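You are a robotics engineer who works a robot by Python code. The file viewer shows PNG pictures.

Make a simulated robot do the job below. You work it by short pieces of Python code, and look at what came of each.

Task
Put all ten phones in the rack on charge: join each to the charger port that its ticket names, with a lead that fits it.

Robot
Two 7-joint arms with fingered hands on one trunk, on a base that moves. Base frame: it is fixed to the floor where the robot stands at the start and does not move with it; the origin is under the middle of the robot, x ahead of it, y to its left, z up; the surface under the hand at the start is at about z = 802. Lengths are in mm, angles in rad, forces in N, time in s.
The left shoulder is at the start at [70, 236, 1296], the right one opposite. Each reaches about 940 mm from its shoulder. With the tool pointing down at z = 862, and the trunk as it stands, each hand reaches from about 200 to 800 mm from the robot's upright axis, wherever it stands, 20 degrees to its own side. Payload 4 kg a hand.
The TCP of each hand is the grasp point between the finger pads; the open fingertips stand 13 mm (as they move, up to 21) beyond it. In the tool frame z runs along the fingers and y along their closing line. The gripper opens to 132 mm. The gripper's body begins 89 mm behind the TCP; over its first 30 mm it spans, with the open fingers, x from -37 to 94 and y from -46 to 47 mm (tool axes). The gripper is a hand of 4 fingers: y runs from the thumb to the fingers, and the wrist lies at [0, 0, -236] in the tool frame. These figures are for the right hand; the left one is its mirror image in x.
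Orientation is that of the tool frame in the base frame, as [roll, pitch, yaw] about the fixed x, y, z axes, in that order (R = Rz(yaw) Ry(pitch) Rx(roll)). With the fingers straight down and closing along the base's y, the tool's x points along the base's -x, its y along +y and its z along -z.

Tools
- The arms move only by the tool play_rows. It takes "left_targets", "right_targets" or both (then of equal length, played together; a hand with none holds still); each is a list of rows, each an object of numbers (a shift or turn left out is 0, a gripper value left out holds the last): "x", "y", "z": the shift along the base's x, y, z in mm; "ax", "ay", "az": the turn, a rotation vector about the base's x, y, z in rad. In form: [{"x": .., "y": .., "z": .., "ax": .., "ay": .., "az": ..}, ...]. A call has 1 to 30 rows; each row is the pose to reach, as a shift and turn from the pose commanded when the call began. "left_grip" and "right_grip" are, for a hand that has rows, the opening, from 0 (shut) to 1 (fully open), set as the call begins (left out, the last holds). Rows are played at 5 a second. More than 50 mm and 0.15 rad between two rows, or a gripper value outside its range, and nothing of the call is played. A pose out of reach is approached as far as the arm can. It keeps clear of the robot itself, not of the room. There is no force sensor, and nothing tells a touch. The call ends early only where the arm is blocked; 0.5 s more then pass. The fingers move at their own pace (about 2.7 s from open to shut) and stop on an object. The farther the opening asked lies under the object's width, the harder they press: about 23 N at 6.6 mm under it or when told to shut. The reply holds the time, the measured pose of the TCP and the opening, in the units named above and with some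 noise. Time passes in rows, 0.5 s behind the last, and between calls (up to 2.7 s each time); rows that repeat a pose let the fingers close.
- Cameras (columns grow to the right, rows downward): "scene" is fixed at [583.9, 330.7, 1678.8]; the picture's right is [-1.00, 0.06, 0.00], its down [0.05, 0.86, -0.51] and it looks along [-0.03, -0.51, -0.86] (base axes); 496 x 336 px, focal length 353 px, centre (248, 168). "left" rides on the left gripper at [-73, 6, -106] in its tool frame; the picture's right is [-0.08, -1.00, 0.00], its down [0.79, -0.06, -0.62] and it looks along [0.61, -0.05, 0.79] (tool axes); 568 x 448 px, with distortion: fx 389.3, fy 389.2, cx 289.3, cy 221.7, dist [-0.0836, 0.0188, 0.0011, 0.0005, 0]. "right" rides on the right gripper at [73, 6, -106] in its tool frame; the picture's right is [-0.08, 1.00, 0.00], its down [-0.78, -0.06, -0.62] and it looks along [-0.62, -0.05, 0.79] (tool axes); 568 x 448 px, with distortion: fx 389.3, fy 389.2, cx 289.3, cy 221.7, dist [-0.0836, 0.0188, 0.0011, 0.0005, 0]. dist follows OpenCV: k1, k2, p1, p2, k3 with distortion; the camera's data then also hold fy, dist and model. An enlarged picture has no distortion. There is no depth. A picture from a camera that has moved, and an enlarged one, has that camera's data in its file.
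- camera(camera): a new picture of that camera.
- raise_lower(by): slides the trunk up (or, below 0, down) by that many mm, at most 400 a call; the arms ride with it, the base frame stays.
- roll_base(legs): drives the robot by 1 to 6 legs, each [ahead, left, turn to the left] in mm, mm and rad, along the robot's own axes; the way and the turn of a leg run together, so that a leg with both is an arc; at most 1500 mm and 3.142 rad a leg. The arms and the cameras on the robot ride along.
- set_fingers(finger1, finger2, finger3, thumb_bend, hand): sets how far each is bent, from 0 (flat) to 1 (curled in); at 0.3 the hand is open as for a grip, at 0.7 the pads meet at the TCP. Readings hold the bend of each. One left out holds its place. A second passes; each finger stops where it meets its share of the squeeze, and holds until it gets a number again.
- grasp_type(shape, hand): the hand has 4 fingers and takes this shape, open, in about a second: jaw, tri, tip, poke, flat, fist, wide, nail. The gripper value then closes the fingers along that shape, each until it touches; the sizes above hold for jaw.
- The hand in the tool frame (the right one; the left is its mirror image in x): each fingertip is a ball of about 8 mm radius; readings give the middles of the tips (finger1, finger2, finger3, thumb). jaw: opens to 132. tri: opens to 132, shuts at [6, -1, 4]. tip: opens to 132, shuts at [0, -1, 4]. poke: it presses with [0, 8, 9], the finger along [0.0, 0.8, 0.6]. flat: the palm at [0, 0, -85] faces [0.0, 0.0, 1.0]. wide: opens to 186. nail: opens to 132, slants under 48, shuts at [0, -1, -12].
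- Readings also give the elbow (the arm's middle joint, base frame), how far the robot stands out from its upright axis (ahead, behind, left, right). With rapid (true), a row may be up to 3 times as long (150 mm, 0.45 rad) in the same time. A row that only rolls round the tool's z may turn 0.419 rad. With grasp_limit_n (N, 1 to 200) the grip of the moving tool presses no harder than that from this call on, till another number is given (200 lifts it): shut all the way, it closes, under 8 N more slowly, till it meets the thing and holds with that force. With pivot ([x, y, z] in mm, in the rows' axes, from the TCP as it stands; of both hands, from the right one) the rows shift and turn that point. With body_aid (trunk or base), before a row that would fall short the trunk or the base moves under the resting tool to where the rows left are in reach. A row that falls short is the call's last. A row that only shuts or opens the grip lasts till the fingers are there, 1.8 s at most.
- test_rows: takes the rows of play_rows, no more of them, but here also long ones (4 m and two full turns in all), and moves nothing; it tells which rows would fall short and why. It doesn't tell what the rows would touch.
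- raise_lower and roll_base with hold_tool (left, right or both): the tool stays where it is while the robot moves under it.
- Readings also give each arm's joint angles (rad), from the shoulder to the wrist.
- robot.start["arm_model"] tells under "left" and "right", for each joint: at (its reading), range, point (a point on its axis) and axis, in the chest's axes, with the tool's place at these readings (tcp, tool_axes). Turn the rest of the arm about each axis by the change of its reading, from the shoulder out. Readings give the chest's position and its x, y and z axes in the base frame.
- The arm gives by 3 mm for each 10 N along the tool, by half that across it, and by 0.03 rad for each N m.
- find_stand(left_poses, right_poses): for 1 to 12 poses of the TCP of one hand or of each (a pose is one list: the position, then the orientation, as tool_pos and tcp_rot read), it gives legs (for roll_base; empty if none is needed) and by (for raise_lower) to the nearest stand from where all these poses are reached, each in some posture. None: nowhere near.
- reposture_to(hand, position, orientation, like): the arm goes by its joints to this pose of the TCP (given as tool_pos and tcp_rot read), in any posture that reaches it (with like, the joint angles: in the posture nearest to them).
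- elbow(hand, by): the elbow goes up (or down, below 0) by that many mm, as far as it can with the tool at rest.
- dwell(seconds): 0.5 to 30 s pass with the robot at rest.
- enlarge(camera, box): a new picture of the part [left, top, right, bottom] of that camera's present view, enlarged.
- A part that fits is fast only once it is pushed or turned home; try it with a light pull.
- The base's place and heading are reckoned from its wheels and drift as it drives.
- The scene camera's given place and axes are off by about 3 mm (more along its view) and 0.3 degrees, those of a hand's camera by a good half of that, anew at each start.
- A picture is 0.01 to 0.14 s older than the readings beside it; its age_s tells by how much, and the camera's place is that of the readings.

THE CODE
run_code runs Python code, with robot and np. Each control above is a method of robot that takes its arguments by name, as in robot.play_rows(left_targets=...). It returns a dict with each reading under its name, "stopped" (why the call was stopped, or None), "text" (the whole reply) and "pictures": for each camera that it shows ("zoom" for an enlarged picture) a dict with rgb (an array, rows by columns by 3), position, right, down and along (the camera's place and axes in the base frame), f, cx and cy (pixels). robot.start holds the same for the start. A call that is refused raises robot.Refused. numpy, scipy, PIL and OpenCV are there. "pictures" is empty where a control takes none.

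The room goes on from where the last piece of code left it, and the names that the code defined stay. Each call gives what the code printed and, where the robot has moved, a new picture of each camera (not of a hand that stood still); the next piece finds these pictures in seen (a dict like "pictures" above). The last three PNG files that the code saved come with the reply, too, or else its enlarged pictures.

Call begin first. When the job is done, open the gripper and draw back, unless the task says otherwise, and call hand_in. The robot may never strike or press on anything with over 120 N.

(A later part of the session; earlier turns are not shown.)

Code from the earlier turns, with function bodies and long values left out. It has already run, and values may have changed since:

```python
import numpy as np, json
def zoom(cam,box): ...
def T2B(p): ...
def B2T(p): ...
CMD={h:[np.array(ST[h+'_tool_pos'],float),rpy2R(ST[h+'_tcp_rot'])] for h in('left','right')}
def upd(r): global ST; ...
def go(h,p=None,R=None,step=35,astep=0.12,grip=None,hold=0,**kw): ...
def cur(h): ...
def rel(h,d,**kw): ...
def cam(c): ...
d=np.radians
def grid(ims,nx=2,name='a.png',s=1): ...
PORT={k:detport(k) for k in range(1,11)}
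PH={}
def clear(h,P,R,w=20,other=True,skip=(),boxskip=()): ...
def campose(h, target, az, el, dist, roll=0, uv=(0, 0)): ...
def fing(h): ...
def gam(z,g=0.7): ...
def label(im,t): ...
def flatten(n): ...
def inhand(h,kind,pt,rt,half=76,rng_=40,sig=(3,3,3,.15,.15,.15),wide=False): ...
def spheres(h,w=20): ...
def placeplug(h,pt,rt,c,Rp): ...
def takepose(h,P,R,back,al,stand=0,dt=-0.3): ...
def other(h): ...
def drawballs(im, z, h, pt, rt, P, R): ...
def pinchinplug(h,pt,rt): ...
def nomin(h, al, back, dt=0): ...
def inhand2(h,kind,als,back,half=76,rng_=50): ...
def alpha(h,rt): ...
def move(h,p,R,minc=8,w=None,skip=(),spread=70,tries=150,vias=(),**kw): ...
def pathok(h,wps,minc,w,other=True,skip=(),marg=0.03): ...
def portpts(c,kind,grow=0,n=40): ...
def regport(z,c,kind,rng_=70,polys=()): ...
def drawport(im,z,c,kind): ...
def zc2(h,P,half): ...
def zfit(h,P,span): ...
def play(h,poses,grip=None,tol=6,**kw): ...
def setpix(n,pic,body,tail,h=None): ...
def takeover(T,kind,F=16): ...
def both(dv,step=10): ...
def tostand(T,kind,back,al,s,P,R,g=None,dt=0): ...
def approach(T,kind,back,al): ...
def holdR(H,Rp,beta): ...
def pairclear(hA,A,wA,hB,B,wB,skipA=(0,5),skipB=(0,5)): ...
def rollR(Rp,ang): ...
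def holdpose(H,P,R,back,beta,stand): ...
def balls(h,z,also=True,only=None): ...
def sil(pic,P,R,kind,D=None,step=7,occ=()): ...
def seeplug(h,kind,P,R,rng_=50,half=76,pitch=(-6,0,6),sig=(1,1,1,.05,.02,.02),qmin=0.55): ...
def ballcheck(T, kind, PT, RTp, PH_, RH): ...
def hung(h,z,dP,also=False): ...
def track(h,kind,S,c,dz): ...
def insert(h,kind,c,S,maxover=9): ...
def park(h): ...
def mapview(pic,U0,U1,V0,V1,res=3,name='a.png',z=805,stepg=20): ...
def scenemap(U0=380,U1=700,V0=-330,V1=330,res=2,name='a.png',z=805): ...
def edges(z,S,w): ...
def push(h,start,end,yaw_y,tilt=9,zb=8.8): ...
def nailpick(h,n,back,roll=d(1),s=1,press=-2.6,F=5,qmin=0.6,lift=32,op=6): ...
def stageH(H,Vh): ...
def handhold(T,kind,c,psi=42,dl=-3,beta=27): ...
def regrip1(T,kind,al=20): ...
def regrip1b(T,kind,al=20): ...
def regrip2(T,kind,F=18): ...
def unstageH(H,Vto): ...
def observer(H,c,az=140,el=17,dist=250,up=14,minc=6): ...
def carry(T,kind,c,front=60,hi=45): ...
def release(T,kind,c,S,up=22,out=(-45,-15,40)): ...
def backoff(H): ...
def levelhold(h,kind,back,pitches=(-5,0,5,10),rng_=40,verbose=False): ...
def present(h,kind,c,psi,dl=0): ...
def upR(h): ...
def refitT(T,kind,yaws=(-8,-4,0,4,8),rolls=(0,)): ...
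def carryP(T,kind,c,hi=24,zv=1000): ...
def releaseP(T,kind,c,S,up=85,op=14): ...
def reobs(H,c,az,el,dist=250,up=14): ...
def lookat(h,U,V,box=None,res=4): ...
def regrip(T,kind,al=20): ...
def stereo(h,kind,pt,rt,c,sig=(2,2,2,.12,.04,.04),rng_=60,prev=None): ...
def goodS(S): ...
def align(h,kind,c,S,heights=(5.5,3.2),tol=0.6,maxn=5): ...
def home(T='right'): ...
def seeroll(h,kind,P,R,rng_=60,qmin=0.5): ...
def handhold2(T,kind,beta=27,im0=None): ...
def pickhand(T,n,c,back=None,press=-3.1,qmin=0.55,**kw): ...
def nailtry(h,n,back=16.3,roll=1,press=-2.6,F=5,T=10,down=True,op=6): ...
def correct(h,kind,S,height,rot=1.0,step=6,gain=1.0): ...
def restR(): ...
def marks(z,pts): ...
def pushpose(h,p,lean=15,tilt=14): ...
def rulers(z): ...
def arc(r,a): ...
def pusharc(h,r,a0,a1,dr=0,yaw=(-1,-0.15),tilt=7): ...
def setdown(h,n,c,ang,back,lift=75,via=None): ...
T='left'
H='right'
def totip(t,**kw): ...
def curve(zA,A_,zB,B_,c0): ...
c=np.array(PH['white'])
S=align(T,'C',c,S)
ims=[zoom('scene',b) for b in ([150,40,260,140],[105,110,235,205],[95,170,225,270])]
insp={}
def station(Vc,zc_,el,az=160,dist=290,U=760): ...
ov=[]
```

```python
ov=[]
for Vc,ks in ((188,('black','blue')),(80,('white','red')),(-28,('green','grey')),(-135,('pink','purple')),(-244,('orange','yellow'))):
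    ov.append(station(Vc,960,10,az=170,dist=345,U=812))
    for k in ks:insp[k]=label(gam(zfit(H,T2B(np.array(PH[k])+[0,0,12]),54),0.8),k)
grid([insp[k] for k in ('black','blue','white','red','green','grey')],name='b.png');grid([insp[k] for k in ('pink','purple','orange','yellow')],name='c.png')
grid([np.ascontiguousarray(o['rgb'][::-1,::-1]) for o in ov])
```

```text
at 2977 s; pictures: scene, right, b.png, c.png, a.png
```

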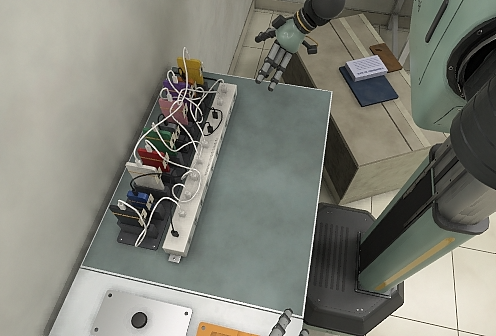

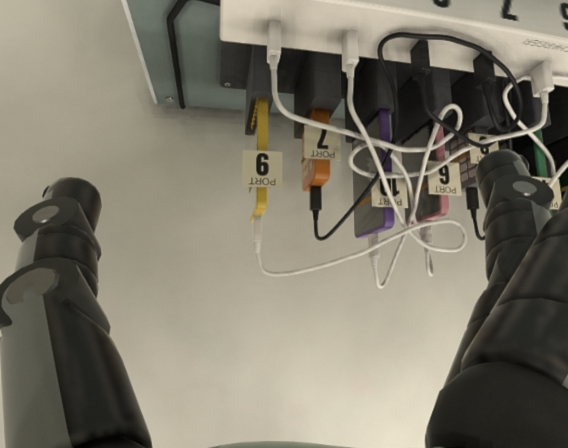

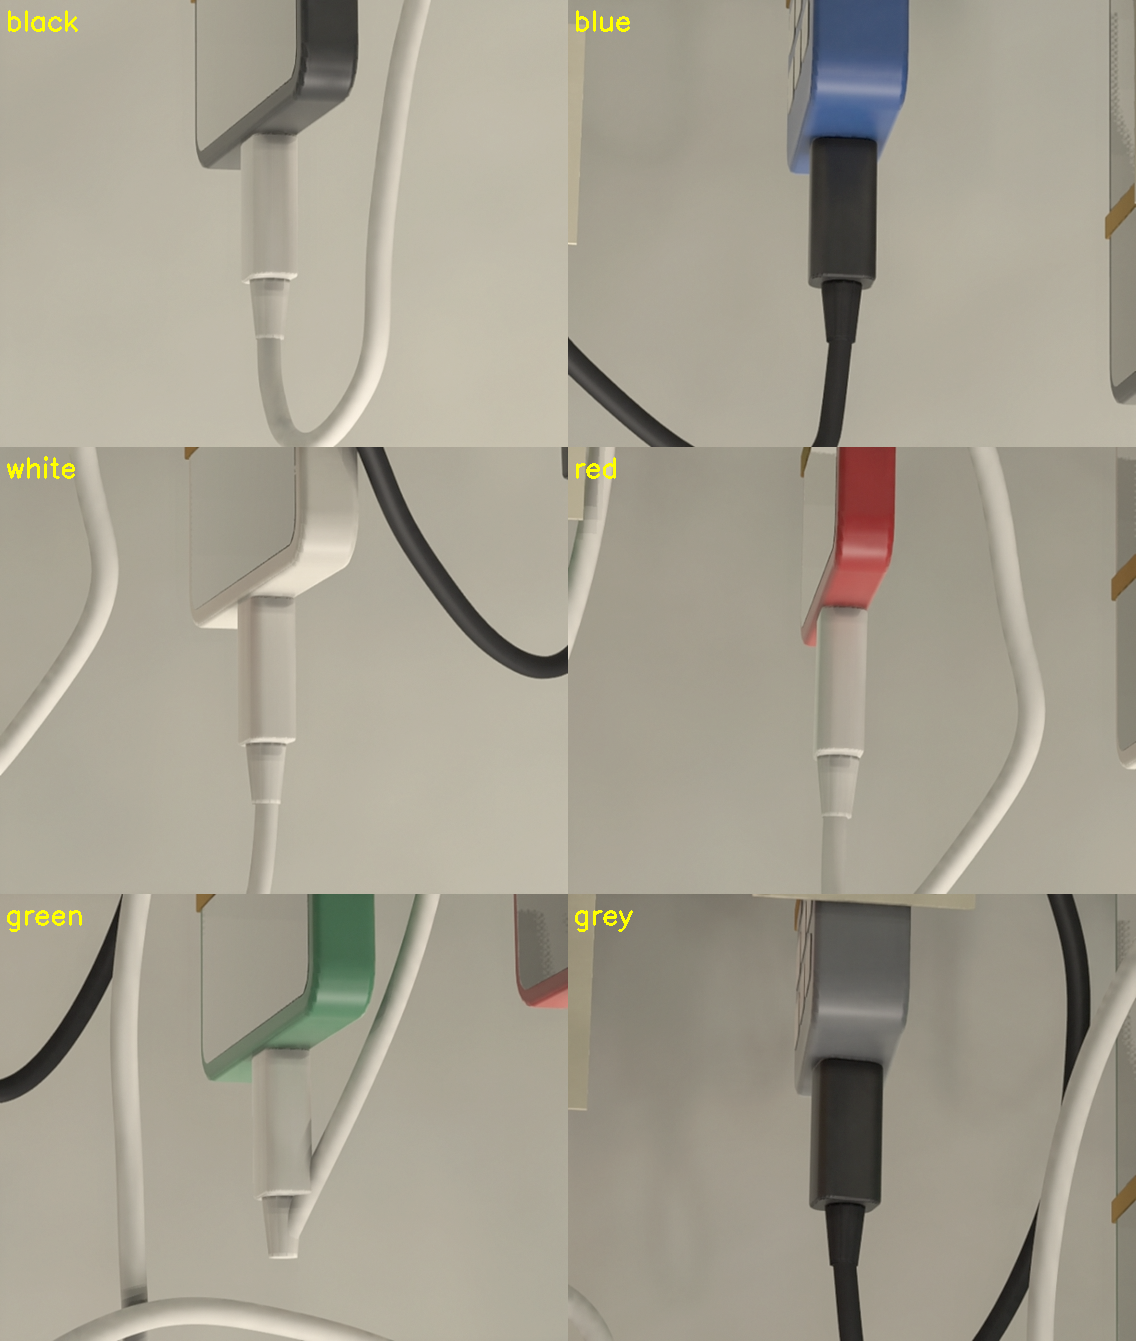

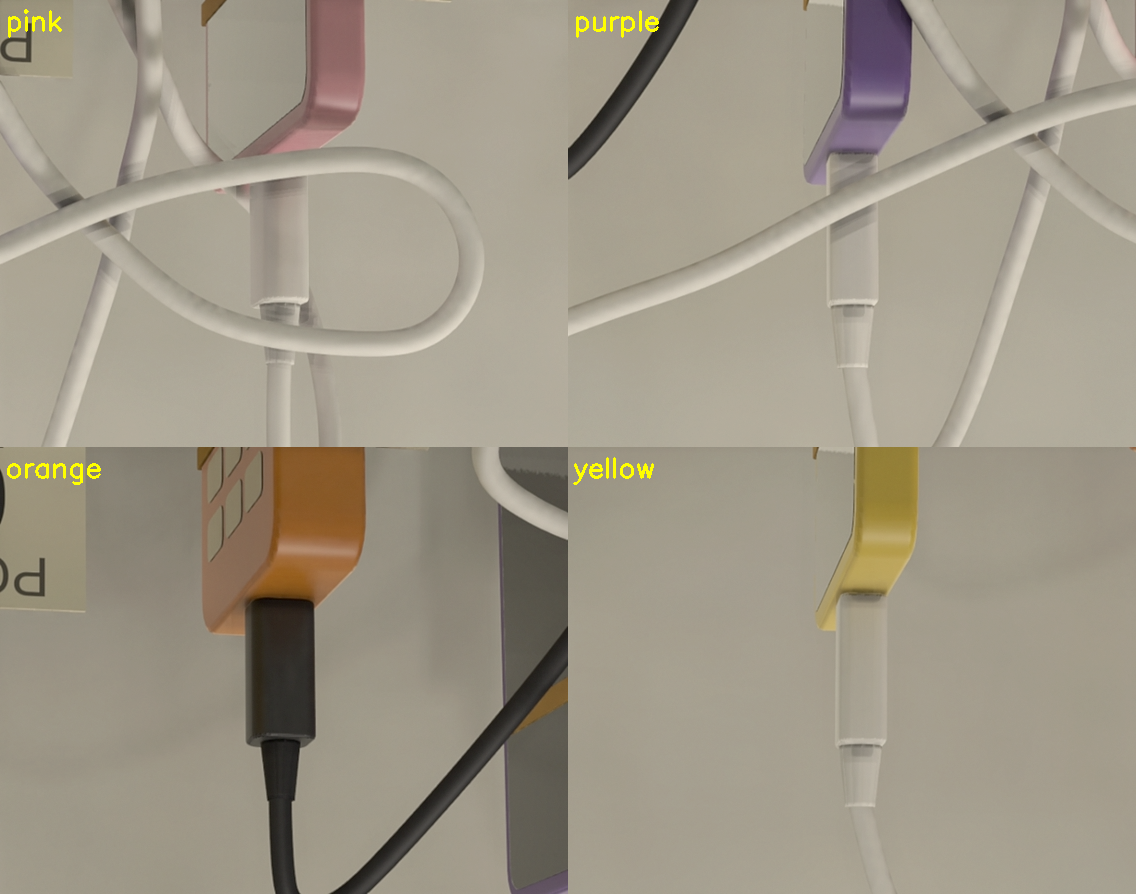

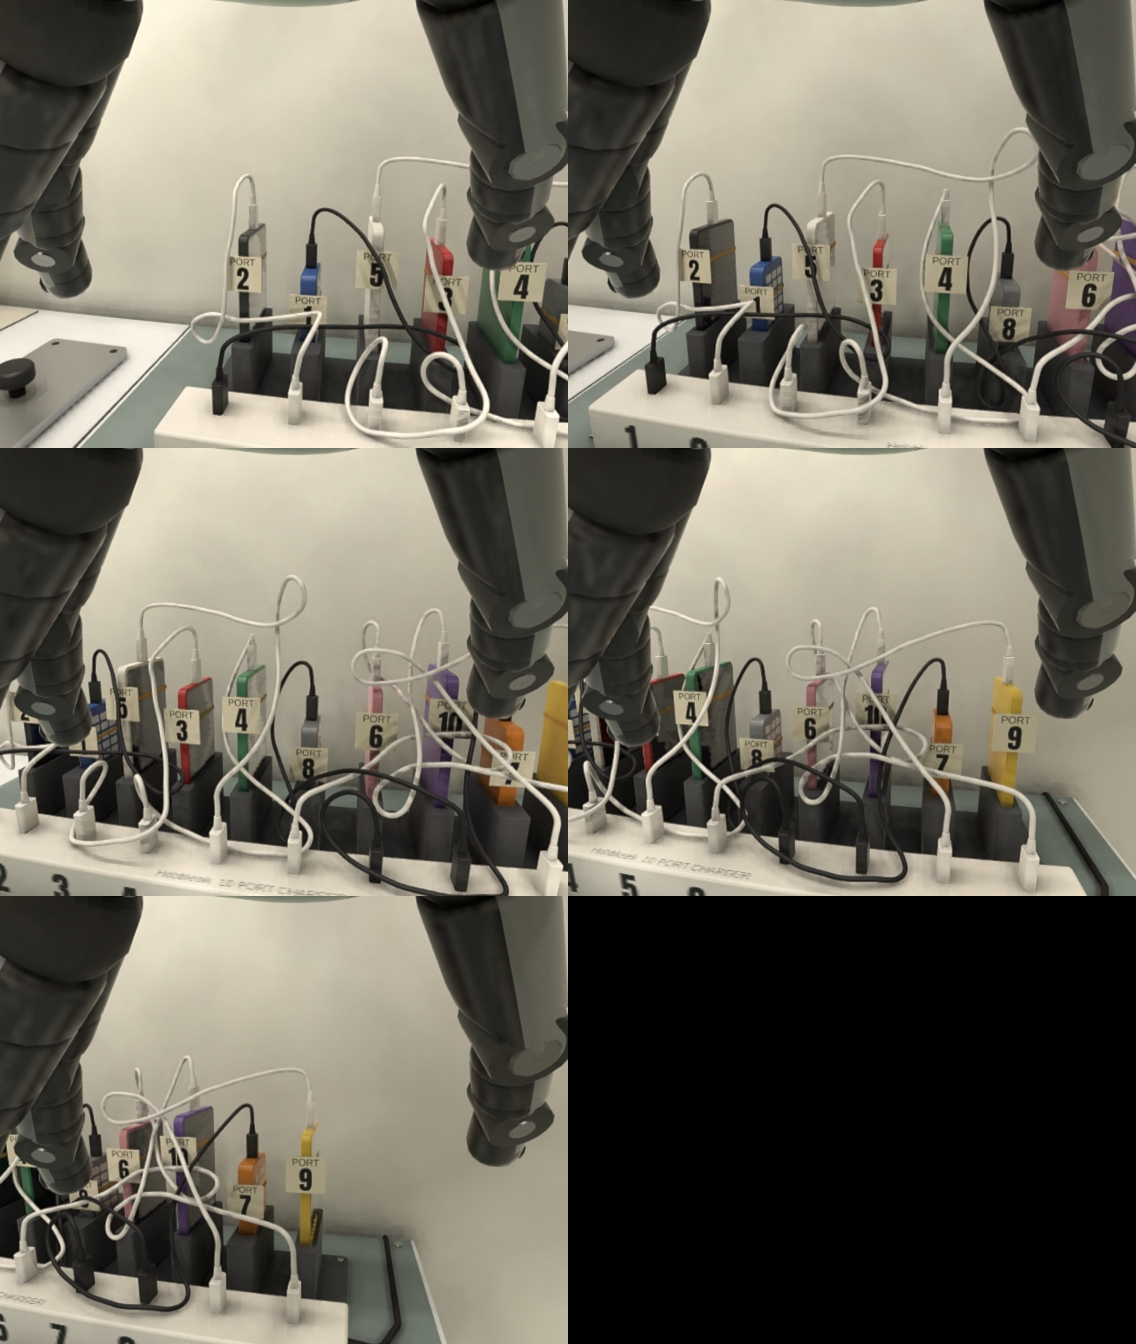

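```python
ims=[]
for az,el in ((170,22),(150,18)):
    station(-109,960,el,az=az,dist=350,U=812)
    ims.append(label(gam(zfit(H,T2B(np.array(PH['pink'])+[0,0,12]),54),0.8),'pink'))
restR()
go('left',grip=1.0,hold=10);go('right',grip=1.0,hold=2)
upd(robot.dwell(seconds=3))
print(fing('left'),fing('right'),cur('left'),cur('right'),clear('left',*CMD['left'],132),clear('right',*CMD['right'],132))
s0=robot.start['pictures']['scene']['rgb'];s1=cam('scene')['rgb']
grid(ims+[s0,s1])
```

```text
f[0.0, 74.1, 3.8] t[-0.2, -76.0, 3.1] s[22.1, 102.2, -11.5] w130.8 b[0.01, 0.3, 0.01, 0.31] f[0.4, 74.4, 5.0] t[0.1, -75.3, 3.2] s[-22.0, 102.7, -12.0] w131.4 b[0.01, 0.3, 0.01, 0.3] [470. 452. 960.] [ 560. -330.  990.] (np.float64(94.4), 'stuff', 5) (np.float64(141.9), 'charger', 5)
at 2991 s; pictures: scene, right, left, a.png
```

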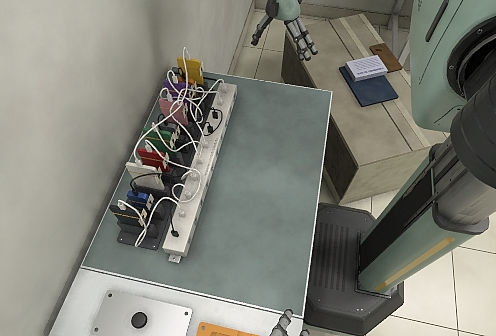

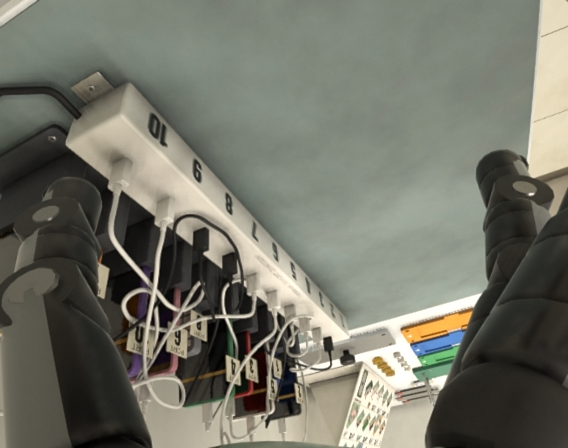

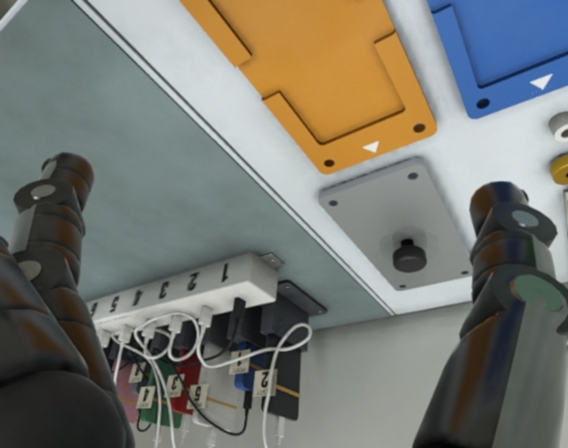

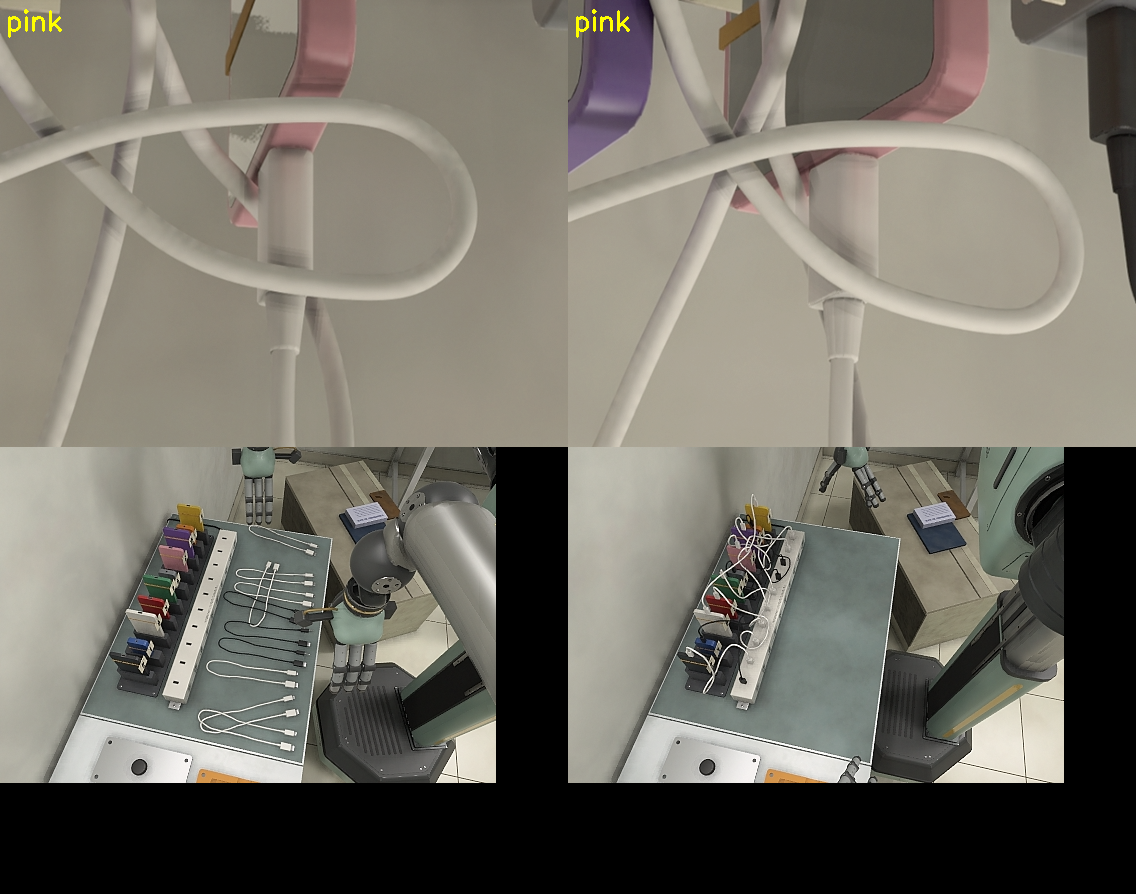

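Request:
hand_in()

```text
Handed in.
```

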